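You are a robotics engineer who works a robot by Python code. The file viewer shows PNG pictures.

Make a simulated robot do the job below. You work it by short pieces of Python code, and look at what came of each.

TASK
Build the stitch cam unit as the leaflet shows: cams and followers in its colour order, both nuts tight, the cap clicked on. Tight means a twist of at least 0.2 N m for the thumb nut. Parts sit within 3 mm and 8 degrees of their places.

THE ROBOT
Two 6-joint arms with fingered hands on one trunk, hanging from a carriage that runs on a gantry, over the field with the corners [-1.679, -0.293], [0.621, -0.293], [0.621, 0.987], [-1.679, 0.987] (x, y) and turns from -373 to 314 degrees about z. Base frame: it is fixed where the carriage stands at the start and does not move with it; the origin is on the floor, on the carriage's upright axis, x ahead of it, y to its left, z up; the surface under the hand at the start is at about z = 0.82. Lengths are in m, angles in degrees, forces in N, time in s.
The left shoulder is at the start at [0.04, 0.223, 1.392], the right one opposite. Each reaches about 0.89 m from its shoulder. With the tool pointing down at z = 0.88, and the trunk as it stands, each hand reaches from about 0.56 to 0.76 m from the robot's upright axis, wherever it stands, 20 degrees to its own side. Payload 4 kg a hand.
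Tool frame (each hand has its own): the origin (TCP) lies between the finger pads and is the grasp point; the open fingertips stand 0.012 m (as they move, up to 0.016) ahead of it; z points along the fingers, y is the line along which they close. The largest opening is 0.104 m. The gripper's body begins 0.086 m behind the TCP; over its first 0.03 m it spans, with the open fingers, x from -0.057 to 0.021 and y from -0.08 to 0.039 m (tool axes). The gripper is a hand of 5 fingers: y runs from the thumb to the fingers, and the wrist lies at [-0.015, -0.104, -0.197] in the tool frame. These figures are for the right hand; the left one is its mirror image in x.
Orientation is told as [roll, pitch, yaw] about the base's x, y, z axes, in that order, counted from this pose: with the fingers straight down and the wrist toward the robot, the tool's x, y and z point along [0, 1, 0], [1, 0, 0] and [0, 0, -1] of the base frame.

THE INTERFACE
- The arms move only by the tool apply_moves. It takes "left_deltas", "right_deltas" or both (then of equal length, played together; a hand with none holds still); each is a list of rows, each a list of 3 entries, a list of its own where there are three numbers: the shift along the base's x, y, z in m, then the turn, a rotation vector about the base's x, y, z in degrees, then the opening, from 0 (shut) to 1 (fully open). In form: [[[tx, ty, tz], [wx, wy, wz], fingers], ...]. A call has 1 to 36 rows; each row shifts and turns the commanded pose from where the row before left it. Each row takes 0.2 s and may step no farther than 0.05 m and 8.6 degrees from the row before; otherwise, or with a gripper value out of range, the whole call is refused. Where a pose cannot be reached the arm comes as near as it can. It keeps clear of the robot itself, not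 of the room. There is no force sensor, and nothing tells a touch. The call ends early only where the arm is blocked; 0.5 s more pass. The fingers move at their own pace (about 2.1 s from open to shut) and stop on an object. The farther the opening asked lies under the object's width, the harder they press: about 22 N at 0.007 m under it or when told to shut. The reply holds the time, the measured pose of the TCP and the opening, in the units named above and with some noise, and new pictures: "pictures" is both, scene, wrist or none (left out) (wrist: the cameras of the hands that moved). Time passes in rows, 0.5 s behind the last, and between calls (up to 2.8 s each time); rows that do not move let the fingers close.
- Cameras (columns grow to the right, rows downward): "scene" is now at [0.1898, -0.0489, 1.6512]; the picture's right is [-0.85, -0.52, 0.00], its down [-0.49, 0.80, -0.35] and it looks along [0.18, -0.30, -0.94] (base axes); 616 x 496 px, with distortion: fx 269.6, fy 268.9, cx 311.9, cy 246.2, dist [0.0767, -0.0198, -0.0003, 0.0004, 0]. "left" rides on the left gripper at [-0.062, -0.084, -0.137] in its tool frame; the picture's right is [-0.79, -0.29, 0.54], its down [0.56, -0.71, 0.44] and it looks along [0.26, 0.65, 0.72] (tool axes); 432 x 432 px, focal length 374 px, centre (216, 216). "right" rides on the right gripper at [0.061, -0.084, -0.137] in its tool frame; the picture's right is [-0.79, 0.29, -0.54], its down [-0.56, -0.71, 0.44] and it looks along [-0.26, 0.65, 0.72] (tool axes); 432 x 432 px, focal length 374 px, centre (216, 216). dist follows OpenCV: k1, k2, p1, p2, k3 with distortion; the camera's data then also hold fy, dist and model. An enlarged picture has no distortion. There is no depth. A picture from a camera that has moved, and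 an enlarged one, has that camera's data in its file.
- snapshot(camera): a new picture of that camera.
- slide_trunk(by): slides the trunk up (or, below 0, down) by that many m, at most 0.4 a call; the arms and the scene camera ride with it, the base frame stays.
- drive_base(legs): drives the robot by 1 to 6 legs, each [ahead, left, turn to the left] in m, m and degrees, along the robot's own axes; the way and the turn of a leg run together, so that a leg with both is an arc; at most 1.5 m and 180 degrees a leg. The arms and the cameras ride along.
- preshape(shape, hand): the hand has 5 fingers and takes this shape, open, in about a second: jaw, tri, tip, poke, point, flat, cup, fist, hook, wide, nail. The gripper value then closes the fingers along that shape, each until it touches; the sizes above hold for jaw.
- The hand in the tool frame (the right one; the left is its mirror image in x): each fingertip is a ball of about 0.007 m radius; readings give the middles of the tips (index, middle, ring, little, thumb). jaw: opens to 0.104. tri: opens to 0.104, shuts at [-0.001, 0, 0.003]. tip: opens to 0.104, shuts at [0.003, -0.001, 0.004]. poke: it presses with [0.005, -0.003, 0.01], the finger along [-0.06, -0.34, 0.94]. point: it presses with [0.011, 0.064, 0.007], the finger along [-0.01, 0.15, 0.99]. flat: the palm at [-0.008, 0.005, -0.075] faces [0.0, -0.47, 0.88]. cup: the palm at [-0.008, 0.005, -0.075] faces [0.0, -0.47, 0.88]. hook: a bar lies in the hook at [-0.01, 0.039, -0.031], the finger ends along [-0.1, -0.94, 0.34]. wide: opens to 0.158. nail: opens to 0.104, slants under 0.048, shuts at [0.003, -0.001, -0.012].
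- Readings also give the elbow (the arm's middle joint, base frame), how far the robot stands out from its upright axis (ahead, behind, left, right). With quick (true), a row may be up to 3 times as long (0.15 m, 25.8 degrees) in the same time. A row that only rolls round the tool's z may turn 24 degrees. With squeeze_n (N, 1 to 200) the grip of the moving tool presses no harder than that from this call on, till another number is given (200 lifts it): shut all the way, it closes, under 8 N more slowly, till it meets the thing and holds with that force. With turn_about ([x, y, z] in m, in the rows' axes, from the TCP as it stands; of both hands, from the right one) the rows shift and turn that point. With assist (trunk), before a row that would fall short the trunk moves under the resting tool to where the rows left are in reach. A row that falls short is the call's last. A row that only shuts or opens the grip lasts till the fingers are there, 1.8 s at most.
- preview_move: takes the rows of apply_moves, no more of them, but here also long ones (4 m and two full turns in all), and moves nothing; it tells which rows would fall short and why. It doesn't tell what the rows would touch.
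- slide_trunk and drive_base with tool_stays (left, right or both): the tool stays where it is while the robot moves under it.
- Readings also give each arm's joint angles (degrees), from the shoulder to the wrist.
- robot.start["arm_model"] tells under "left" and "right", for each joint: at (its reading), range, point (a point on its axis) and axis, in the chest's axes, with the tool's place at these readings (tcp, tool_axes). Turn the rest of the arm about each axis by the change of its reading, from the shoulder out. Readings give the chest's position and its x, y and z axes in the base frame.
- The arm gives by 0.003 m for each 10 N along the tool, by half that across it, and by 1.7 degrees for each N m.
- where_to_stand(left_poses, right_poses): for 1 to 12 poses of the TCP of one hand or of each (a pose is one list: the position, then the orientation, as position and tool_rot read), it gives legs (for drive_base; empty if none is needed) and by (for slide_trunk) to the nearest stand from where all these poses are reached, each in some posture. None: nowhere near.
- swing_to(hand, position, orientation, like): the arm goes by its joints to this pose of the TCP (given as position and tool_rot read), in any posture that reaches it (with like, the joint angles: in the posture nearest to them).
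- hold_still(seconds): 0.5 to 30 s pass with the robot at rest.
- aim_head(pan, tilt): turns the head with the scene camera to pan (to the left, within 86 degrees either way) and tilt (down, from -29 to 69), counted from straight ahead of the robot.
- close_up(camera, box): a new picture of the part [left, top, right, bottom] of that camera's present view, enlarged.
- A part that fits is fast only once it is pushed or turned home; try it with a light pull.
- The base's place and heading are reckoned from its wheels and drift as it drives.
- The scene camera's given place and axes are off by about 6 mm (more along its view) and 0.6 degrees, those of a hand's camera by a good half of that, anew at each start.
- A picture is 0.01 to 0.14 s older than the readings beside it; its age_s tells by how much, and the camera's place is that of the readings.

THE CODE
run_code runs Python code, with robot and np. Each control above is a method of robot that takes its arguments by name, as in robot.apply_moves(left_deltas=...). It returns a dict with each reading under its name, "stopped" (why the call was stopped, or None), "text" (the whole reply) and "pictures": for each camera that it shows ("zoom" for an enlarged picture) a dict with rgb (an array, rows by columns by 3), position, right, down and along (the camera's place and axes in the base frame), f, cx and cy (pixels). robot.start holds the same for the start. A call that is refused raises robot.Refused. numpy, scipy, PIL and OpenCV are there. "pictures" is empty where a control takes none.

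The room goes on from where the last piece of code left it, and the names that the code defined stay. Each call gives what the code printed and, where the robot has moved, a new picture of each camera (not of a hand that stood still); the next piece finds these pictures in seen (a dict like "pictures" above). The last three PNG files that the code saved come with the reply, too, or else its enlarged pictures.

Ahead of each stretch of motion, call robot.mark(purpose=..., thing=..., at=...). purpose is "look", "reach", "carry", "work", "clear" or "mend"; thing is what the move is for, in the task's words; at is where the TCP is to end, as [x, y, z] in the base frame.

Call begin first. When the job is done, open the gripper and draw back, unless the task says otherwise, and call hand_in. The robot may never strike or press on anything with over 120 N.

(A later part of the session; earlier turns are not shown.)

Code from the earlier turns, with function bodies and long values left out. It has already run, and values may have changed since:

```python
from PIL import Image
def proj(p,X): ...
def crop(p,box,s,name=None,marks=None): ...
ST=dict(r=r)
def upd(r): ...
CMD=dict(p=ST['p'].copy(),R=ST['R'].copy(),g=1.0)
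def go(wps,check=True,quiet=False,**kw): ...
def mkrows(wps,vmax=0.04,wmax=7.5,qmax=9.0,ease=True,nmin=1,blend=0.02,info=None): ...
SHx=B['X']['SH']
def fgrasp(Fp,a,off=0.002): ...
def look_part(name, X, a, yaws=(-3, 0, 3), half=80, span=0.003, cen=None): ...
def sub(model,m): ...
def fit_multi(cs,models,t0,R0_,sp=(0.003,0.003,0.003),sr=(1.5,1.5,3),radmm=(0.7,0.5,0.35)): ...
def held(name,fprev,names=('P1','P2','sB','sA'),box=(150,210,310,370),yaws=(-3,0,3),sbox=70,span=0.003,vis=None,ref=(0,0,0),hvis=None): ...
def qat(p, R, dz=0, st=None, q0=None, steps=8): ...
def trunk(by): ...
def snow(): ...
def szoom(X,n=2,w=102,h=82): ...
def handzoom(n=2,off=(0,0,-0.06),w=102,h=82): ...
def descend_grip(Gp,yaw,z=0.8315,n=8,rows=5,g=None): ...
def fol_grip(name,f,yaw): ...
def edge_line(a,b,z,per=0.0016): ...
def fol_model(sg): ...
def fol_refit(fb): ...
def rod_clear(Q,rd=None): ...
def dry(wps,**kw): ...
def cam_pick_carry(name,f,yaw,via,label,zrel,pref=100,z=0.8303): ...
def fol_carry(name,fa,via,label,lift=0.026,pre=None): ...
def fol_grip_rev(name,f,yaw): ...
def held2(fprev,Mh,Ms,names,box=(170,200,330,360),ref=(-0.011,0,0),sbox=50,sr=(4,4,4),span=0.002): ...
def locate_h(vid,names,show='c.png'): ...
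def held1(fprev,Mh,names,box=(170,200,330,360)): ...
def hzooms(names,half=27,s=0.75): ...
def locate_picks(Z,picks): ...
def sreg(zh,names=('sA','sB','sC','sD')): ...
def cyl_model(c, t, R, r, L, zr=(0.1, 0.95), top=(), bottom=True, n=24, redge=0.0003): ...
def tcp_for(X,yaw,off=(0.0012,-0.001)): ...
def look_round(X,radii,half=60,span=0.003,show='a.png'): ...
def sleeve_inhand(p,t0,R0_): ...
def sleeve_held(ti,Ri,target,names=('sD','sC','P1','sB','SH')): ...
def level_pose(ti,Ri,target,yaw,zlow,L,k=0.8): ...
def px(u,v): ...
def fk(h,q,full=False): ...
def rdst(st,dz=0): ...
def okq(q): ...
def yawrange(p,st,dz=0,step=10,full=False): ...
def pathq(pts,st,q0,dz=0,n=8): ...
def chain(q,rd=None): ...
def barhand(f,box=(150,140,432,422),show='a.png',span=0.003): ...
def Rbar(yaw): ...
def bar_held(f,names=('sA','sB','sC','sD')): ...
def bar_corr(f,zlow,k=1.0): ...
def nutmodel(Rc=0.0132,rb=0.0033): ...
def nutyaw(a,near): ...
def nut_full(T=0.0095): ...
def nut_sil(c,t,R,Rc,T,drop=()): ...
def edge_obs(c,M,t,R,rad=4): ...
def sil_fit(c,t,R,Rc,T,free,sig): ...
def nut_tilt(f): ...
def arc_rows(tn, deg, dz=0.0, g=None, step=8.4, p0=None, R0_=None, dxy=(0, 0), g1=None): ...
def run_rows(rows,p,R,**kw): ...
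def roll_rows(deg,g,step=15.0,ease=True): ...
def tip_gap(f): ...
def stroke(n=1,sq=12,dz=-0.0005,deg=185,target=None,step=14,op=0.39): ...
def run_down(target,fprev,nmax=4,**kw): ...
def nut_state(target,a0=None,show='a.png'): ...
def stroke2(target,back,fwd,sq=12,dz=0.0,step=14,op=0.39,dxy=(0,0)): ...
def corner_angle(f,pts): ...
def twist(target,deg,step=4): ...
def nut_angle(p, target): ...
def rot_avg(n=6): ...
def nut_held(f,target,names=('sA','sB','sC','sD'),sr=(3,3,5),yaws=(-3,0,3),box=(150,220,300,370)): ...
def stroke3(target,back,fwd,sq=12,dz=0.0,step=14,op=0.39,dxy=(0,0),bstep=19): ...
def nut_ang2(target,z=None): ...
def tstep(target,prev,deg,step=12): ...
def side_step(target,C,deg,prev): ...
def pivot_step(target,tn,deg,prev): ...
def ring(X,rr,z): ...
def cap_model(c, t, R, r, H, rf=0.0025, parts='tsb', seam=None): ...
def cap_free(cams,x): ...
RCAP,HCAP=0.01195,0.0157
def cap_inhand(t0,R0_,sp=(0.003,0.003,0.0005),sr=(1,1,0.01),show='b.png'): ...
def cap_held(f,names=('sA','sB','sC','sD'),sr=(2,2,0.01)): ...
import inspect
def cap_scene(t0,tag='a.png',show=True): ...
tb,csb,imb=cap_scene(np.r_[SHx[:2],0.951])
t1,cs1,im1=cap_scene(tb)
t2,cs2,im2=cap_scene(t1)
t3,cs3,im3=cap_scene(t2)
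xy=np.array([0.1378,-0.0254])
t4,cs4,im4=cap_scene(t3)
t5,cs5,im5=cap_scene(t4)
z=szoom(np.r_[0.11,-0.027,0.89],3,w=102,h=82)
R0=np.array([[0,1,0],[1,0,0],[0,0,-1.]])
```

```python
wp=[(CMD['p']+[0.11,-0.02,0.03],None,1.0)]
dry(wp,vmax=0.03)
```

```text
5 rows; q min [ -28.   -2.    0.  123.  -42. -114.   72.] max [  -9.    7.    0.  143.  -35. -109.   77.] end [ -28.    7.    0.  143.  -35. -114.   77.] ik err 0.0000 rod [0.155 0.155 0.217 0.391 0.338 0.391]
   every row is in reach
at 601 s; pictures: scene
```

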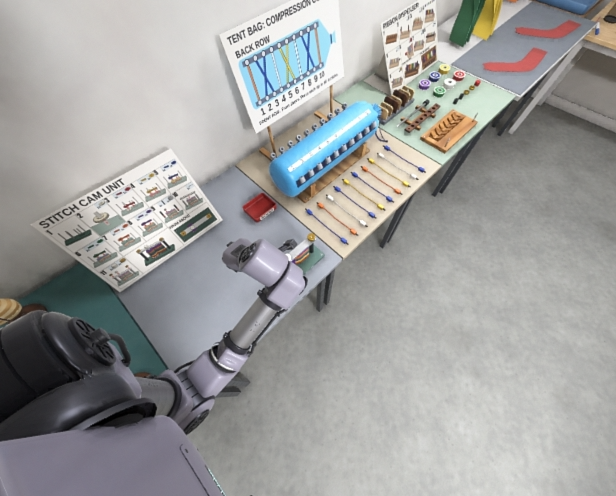

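```python
wp=[(CMD['p']+[0.10,-0.04,0.01],None,1.0)]
dry(wp,vmax=0.03)
robot.mark(purpose='clear',thing='stitch cam unit',at=[float(v) for v in wp[0][0]])
go(wp,vmax=0.03)
t6,cs6,im6=cap_scene(t5,show=False)
z=szoom(np.r_[0.11,-0.027,0.89],3,w=102,h=82); Image.fromarray(z['rgb']).resize((1232,992),Image.LANCZOS).save('a.png')
```

```text
5 rows; q min [ -30.   -2.    0.  123.  -42. -112.   72.] max [  -9.   14.    0.  139.  -27. -109.   86.] end [ -30.   14.    0.  139.  -27. -112.   86.] ik err 0.0000 rod [0.117 0.117 0.189 0.385 0.346 0.385]
   every row is in reach
t=604.8 5 rows; at [ 0.3496 -0.069   1.0717] [1.2, -0.5, -89.0] err mm [-0.4  1.   1.7] w 0.0971 q [-29.8, 14.8, 0.0, 139.8, -26.4, -113.0, 87.1] chest [0.5514, 0.3434, 1.4642]
  scene reg [-0.1 -0.2] 3
cap top [ 0.1372 -0.0266  0.9497] [0.81]
at 606 s; pictures: scene, left, a.png
```

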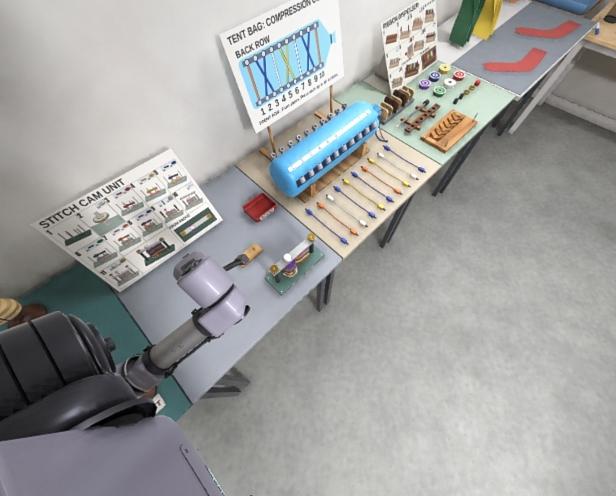

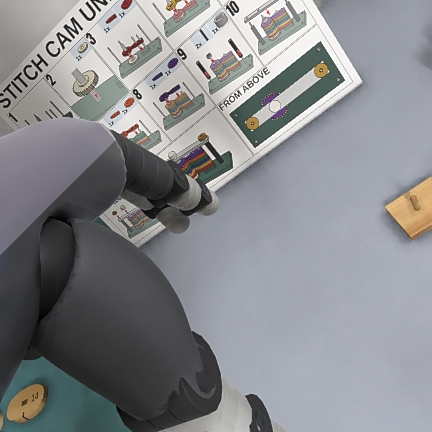

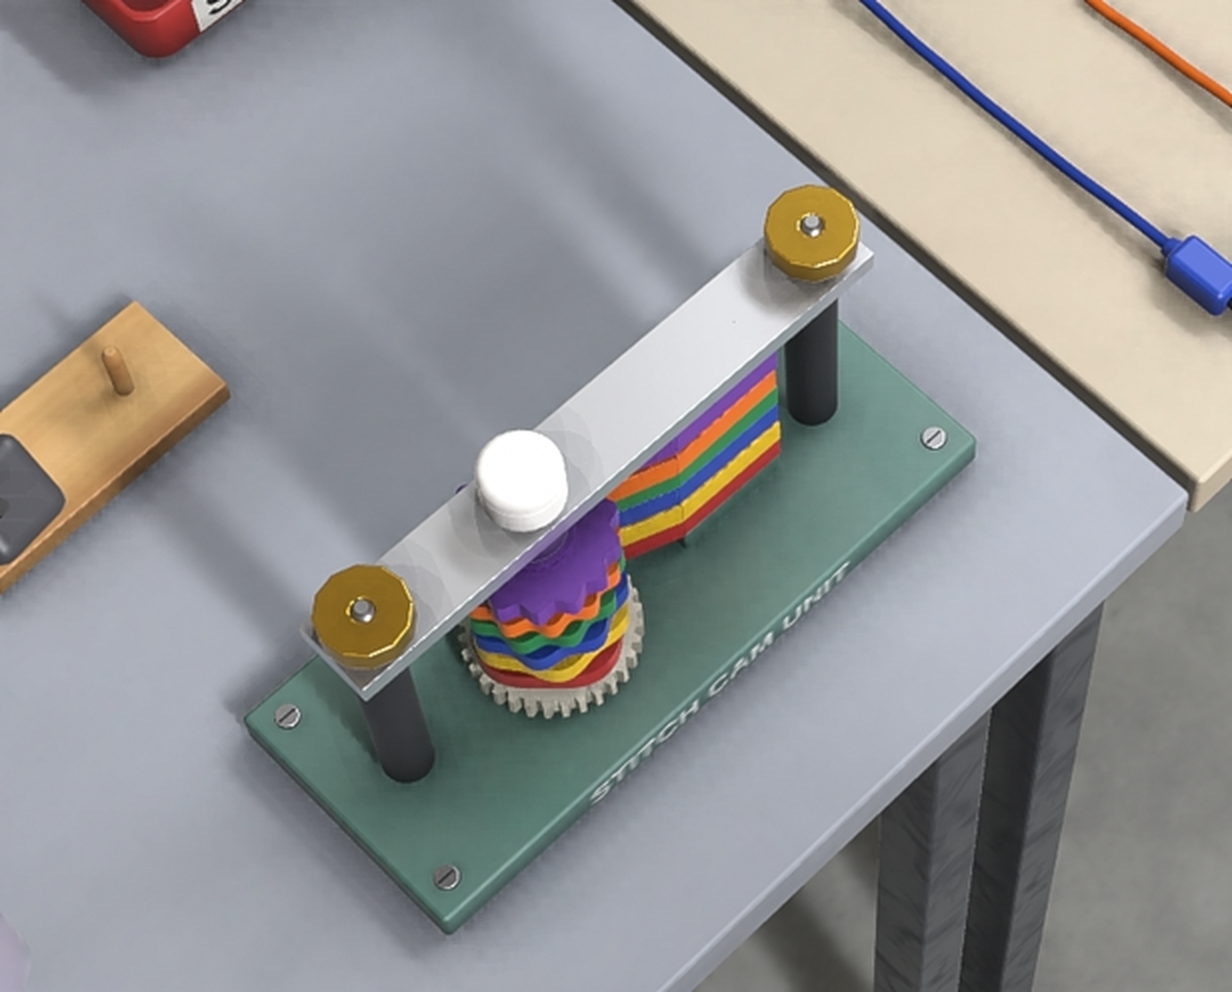

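```python
def rimz(cs,z0):
    t=np.r_[0.1372,-0.0266,z0]; R=np.eye(3)
    for rm in ((1.0,0.7),(0.6,0.4)):
        M=cap_model(cs,t,R,RCAP-0.00015,HCAP,parts='b'); k=slice(5,16); M=tuple(m[k] for m in M)
        t,R,oks,v=fit_multi([cs],[M],t,R,sp=(0.00001,0.00001,0.003),sr=(0.01,0.01,0.01),radmm=rm)
    return round(float(t[2]),4),round(float(oks[0].mean()),2)
for n,c in (('before',csb),('29N',cs1),('43N',cs2),('off',cs3),('pinch',cs4),('pull',cs5),('now',cs6)): print(n,rimz(c,0.9498))
P1_=np.array([0.1933,-0.0266,0.947]); P2_=np.array([0.0272,-0.0268,0.947])
print(nut_ang2(P1_)); print(nut_ang2(P2_))
u,w=proj(cs6,np.r_[SHx[:2],0.945]).round()
Image.fromarray(np.hstack([imb,im2,im6])).save('a.png')
zl=robot.close_up(camera='scene',box=[20,140,360,330])
Image.fromarray(list(zl['pictures'].values())[0]['rgb']).save('b.png')
```

```text
72.5873],
       [3383.4851,   66.2867],
       [3342.7904,   61.9021],
       [3300.4778,   59.4619],
       [3257.3172,   58.9574],
       [3214.0539,   60.347 ],
       [3171.397 ,   63.5602],
       [3130.0109,   68.5015],
       [3090.5093,   75.0543],
       [3053.4518,   83.085 ],
       [3019.3424,   92.4458],
       [2988.6288,  102.9777],
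       [2961.7031,  114.5128],
       [2938.9031,  126.8761],
       [2920.5131,  139.8873],
       [2906.7653,  153.3616],
       [2897.84  ,  167.1107],
       [2893.8659,  180.9438],
       [2894.9191,  194.668 ],
       [2901.0215,  208.0894],
       [2912.1389,  221.0135],
       [2928.1774,  233.247 ],
       [2948.9802,  244.5986],
       [2974.3237,  254.8815],
       [3154.8798,  194.7929],
       [3183.6453,  198.8802],
       [3216.3806,  198.7318],
       [3248.0898,  194.2909],
       [3273.7659,  186.1871],
       [3289.2576,  175.6687],
       [3292.0474,  164.4055],
       [3281.7321,  154.1928],
       [3260.0701,  146.6298],
       [3230.5988,  142.8497],
       [3197.9534,  143.3598],
       [3167.0776,  148.0048],
       [3142.4901,  156.0358],
       [3127.7046,  166.2469],
       [3124.8245,  177.1484],
       [3134.3062,  187.1569]]), 'ok': array([False, False, False, False, False, False, False, False, False, False, False, False, False, False, False, False, False, False, False, False, False,
       False, False, False, False, False, False, False, False, False, False, False, False, False, False, False, False, False, False, False, False, False,
       False, False, False, False, False, False, False, False, False, False, False, False, False, False, False, False, False, False, False, False, False,
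       False]), 'sd': array([3. , 3. , 0.5, 0.1, 0.1, 0.1]), 'c': {'position': array([0.2821, 0.0105, 1.2067]), 'right': array([-0.7806,  0.2691, -0.5641]), 'down': array([ 0.5545,  0.7145, -0.4266]), 'along': array([ 0.2883, -0.6458, -0.707 ]), 'f': 1470.3, 'cx': -416.3, 'cy': 824.7, 'age_s': 0.105, 'rgb': array([[[121, 124, 133],
        [123, 126, 134],
        [122, 124, 132],
        ...,
        [145, 150, 160],
        [145, 150, 158],
        [145, 149, 158]],

       [[122, 124, 133],
        [124, 126, 134],
        [124, 126, 134],
        ...,
        [146, 150, 159],
        [144, 148, 158],
        [144, 148, 158]],

       [[122, 125, 134],
        [123, 125, 134],
        [124, 126, 134],
        ...,
        [146, 150, 160],
        [145, 149, 159],
        [144, 148, 158]],

       ...,

       [[111, 114, 124],
        [108, 112, 122],
        [106, 110, 120],
        ...,
        [158, 162, 174],
        [158, 163, 174],
        [158, 163, 173]],

       [[115, 118, 128],
        [116, 120, 130],
        [113, 117, 127],
        ...,
        [158, 162, 173],
        [159, 163, 174],
        [158, 164, 173]],

       [[114, 117, 127],
        [114, 118, 128],
        [114, 118, 128],
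        ...,
        [159, 163, 174],
        [160, 163, 174],
        [160, 164, 174]]], shape=(432, 432, 3), dtype=uint8), 'kind': 'left', 'vid': 'H202', 'rd': {'stopped': None, 'clock': 604.8, 'left_position': [0.3496, -0.069, 1.0717], 'left_tool_rot': [1.2, -0.5, -89.0], 'left_gripper_width': 0.0971, 'left_shape': 'tri', 'left_fingertips': [[-0.0111, 0.0561, 0.0042], [0.0096, 0.0587, 0.0047], [0.026, -0.0074, -0.0568], [0.0422, -0.0101, -0.0622], [-0.0004, -0.0587, 0.0011]], 'left_joint angles': [-29.8, 14.8, 0.0, 139.8, -26.4, -113.0, 87.1], 'left_elbow': [0.6537, 0.0336, 1.1595], 'right_position': [0.0928, 0.7633, 1.1456], 'right_tool_rot': [0.0, 0.0, -179.4], 'right_gripper_width': 0.1036, 'right_shape': 'jaw', 'right_fingertips': [[0.0116, 0.0582, 0.0025], [-0.0104, 0.0591, 0.0037], [-0.0315, 0.0598, 0.0002], [-0.0553, 0.055, -0.0179], [0.0007, -0.059, 0.0019]], 'right_joint angles': [-7.8, 58.6, 0.0, 124.9, 40.6, -68.5, 31.7], 'right_elbow': [0.4982, 0.8605, 1.2845], "left joints allow a turn about the tool's z of": [10.0, 0.0], 'trunk travel left (down, up)': [-0.797, 0.003], 'robot x, y, heading': [0.5538, 0.3437, -179.2], 'stands out': [0.531, 0.167, 0.487, 0.598], 'chest position': [0.5514, 0.3434, 1.4642], 'chest axes': [[-0.9999, -0.0109, 0.0], [0.0109, -0.9999, 0.0001], [0.0, 0.0001, 1.0]], 'head pan, tilt': [45.0, 62.1]}, '_f': array([[[121., 124., 133.],
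        [123., 126., 134.],
        [122., 124., 132.],
        ...,
        [145., 150., 160.],
        [145., 150., 158.],
        [145., 149., 158.]],

       [[122., 124., 133.],
        [124., 126., 134.],
        [124., 126., 134.],
        ...,
        [146., 150., 159.],
        [144., 148., 158.],
        [144., 148., 158.]],

       [[122., 125., 134.],
        [123., 125., 134.],
        [124., 126., 134.],
        ...,
        [146., 150., 160.],
        [145., 149., 159.],
        [144., 148., 158.]],

       ...,

       [[111., 114., 124.],
        [108., 112., 122.],
        [106., 110., 120.],
        ...,
        [158., 162., 174.],
        [158., 163., 174.],
        [158., 163., 173.]],

       [[115., 118., 128.],
        [116., 120., 130.],
        [113., 117., 127.],
        ...,
        [158., 162., 173.],
        [159., 163., 174.],
        [158., 164., 173.]],

       [[114., 117., 127.],
        [114., 118., 128.],
        [114., 118., 128.],
        ...,
        [159., 163., 174.],
        [160., 163., 174.],
        [160., 164., 174.]]], shape=(432, 432, 3), dtype=float32)}, 'a': np.float64(15.0), 'pic': {'position': array([0.2844, 0.0148, 1.2065]), 'right': array([-0.7808,  0.2721, -0.5625]), 'down': array([ 0.5569,  0.7115, -0.4287]), 'along': array([ 0.2835, -0.648 , -0.707 ]), 'f': 1470.3, 'cx': -416.3, 'cy': 824.7, 'age_s': 0.105, 'rgb': array([[[121, 124, 133],
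        [123, 126, 134],
        [122, 124, 132],
        ...,
        [145, 150, 160],
        [145, 150, 158],
        [145, 149, 158]],

       [[122, 124, 133],
        [124, 126, 134],
        [124, 126, 134],
        ...,
        [146, 150, 159],
        [144, 148, 158],
        [144, 148, 158]],

       [[122, 125, 134],
        [123, 125, 134],
        [124, 126, 134],
        ...,
        [146, 150, 160],
        [145, 149, 159],
        [144, 148, 158]],

       ...,

       [[111, 114, 124],
        [108, 112, 122],
        [106, 110, 120],
        ...,
        [158, 162, 174],
        [158, 163, 174],
        [158, 163, 173]],

       [[115, 118, 128],
        [116, 120, 130],
        [113, 117, 127],
        ...,
        [158, 162, 173],
        [159, 163, 174],
        [158, 164, 173]],

       [[114, 117, 127],
        [114, 118, 128],
        [114, 118, 128],
        ...,
        [159, 163, 174],
        [160, 163, 174],
        [160, 164, 174]]], shape=(432, 432, 3), dtype=uint8), 'kind': 'left', 'vid': 'H202', 'rd': {'stopped': None, 'clock': 604.8, 'left_position': [0.3496, -0.069, 1.0717], 'left_tool_rot': [1.2, -0.5, -89.0], 'left_gripper_width': 0.0971, 'left_shape': 'tri', 'left_fingertips': [[-0.0111, 0.0561, 0.0042], [0.0096, 0.0587, 0.0047], [0.026, -0.0074, -0.0568], [0.0422, -0.0101, -0.0622], [-0.0004, -0.0587, 0.0011]], 'left_joint angles': [-29.8, 14.8, 0.0, 139.8, -26.4, -113.0, 87.1], 'left_elbow': [0.6537, 0.0336, 1.1595], 'right_position': [0.0928, 0.7633, 1.1456], 'right_tool_rot': [0.0, 0.0, -179.4], 'right_gripper_width': 0.1036, 'right_shape': 'jaw', 'right_fingertips': [[0.0116, 0.0582, 0.0025], [-0.0104, 0.0591, 0.0037], [-0.0315, 0.0598, 0.0002], [-0.0553, 0.055, -0.0179], [0.0007, -0.059, 0.0019]], 'right_joint angles': [-7.8, 58.6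, 0.0, 124.9, 40.6, -68.5, 31.7], 'right_elbow': [0.4982, 0.8605, 1.2845], "left joints allow a turn about the tool's z of": [10.0, 0.0], 'trunk travel left (down, up)': [-0.797, 0.003], 'robot x, y, heading': [0.5538, 0.3437, -179.2], 'stands out': [0.531, 0.167, 0.487, 0.598], 'chest position': [0.5514, 0.3434, 1.4642], 'chest axes': [[-0.9999, -0.0109, 0.0], [0.0109, -0.9999, 0.0001], [0.0, 0.0001, 1.0]], 'head pan, tilt': [45.0, 62.1]}}, 'q': np.float64(0.0)}
at 610 s; pictures: a.png, b.png
```

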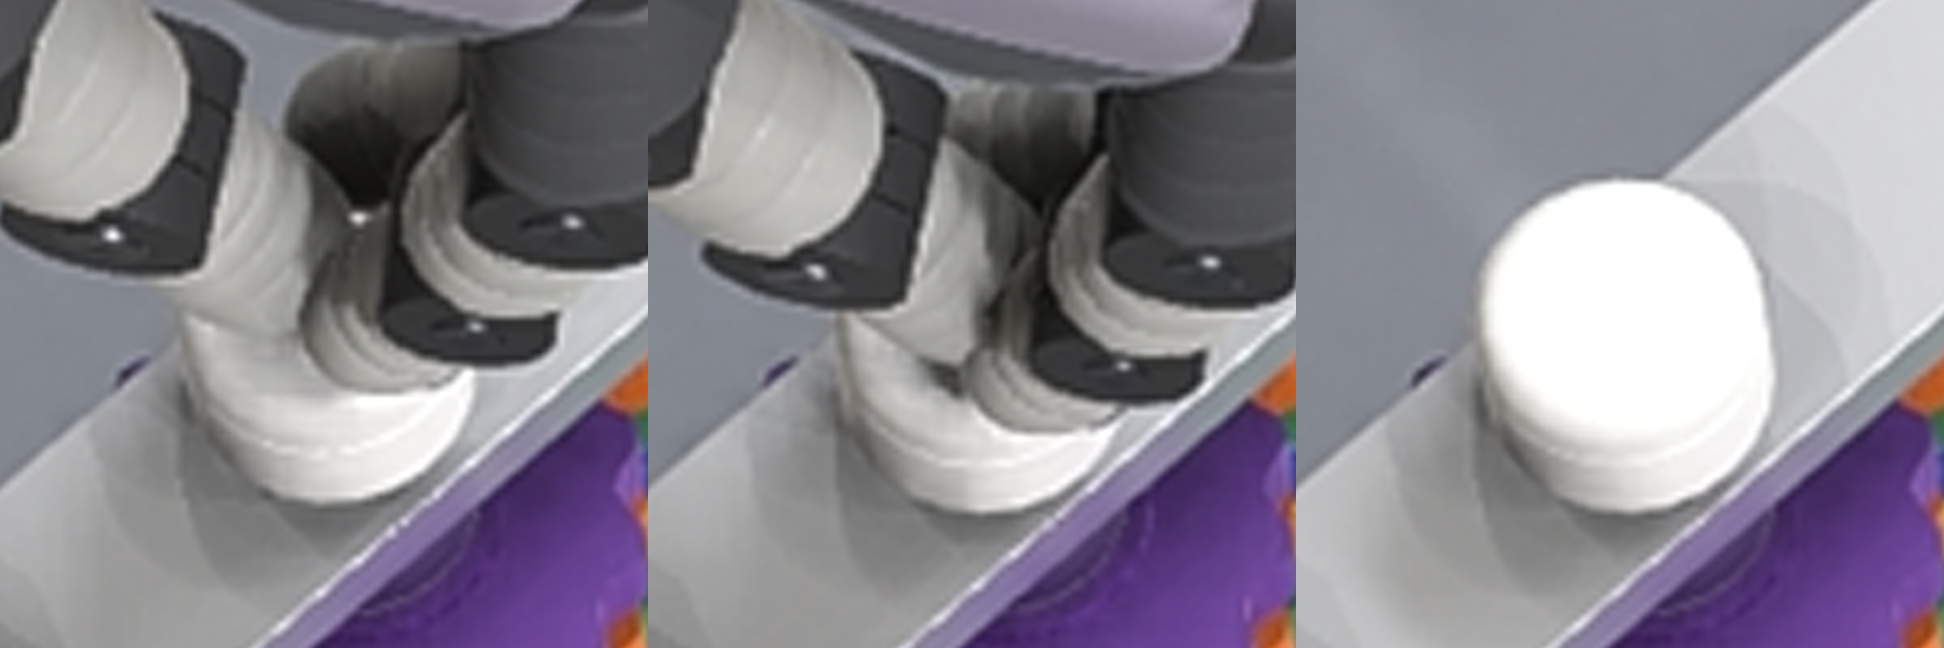

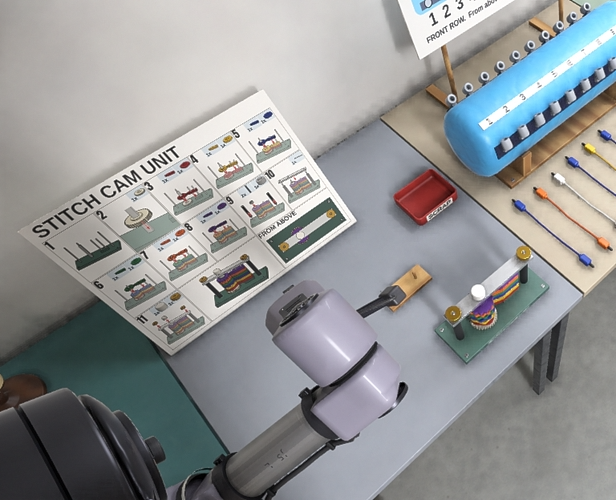

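```python
for n,c in (('before',csb),('29N',cs1),('43N',cs2),('off',cs3),('pinch',cs4),('pull',cs5),('now',cs6)): print(n,rimz(c,0.9498))
ims=[]
for X in (P1_,P2_):
    for c in (csb,cs6):
        u,w=proj(c,X-[0,0,0.004]).round(); ims.append(crop(c,[u-40,w-40,u+40,w+40],5+1e-6))
Image.fromarray(np.hstack(ims)).save('a.png')
zl=robot.close_up(camera='scene',box=[0,260,220,440])
Image.fromarray(list(zl['pictures'].values())[0]['rgb']).save('b.png')
```

```text
before (0.951, 1.0)
29N (0.9492, 1.0)
43N (0.9491, 1.0)
off (0.9493, 1.0)
pinch (0.9493, 1.0)
pull (0.9494, 1.0)
now (0.9492, 1.0)
at 612 s; pictures: a.png, b.png
```

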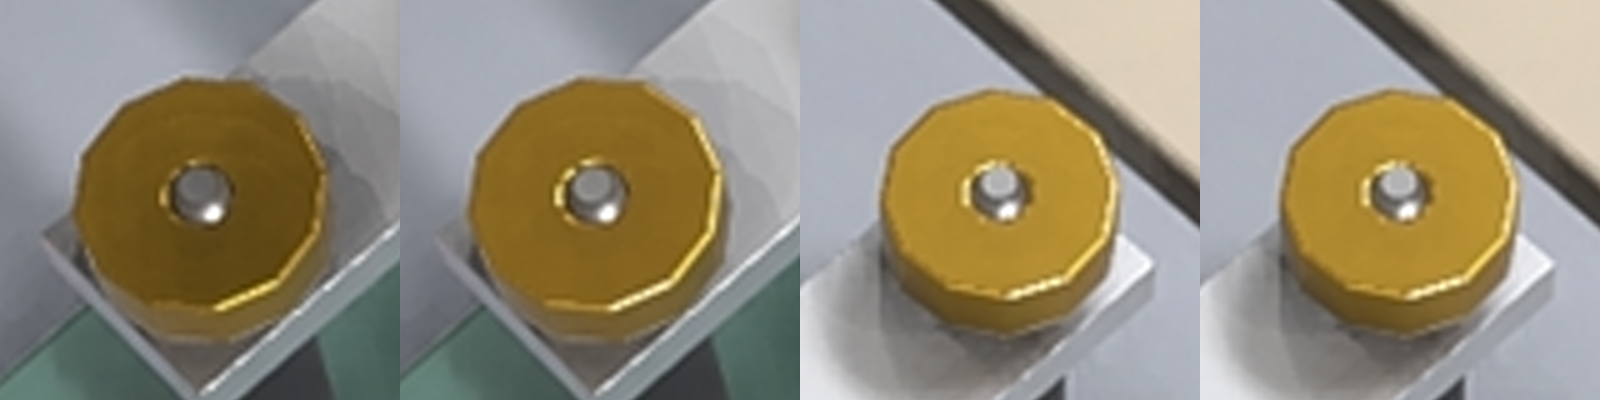

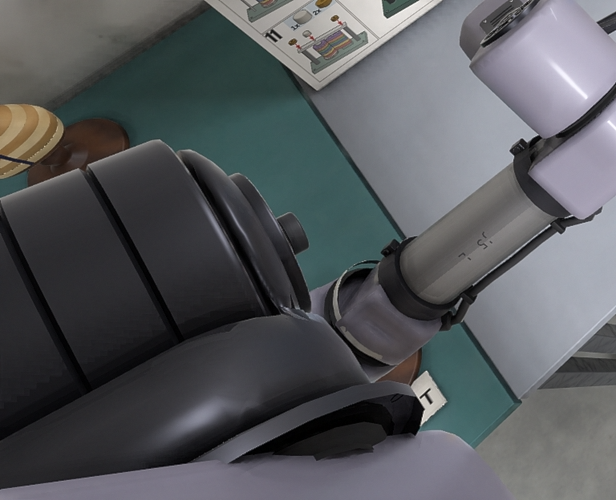

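Request:
hand_in()

```text
Handed in.
```

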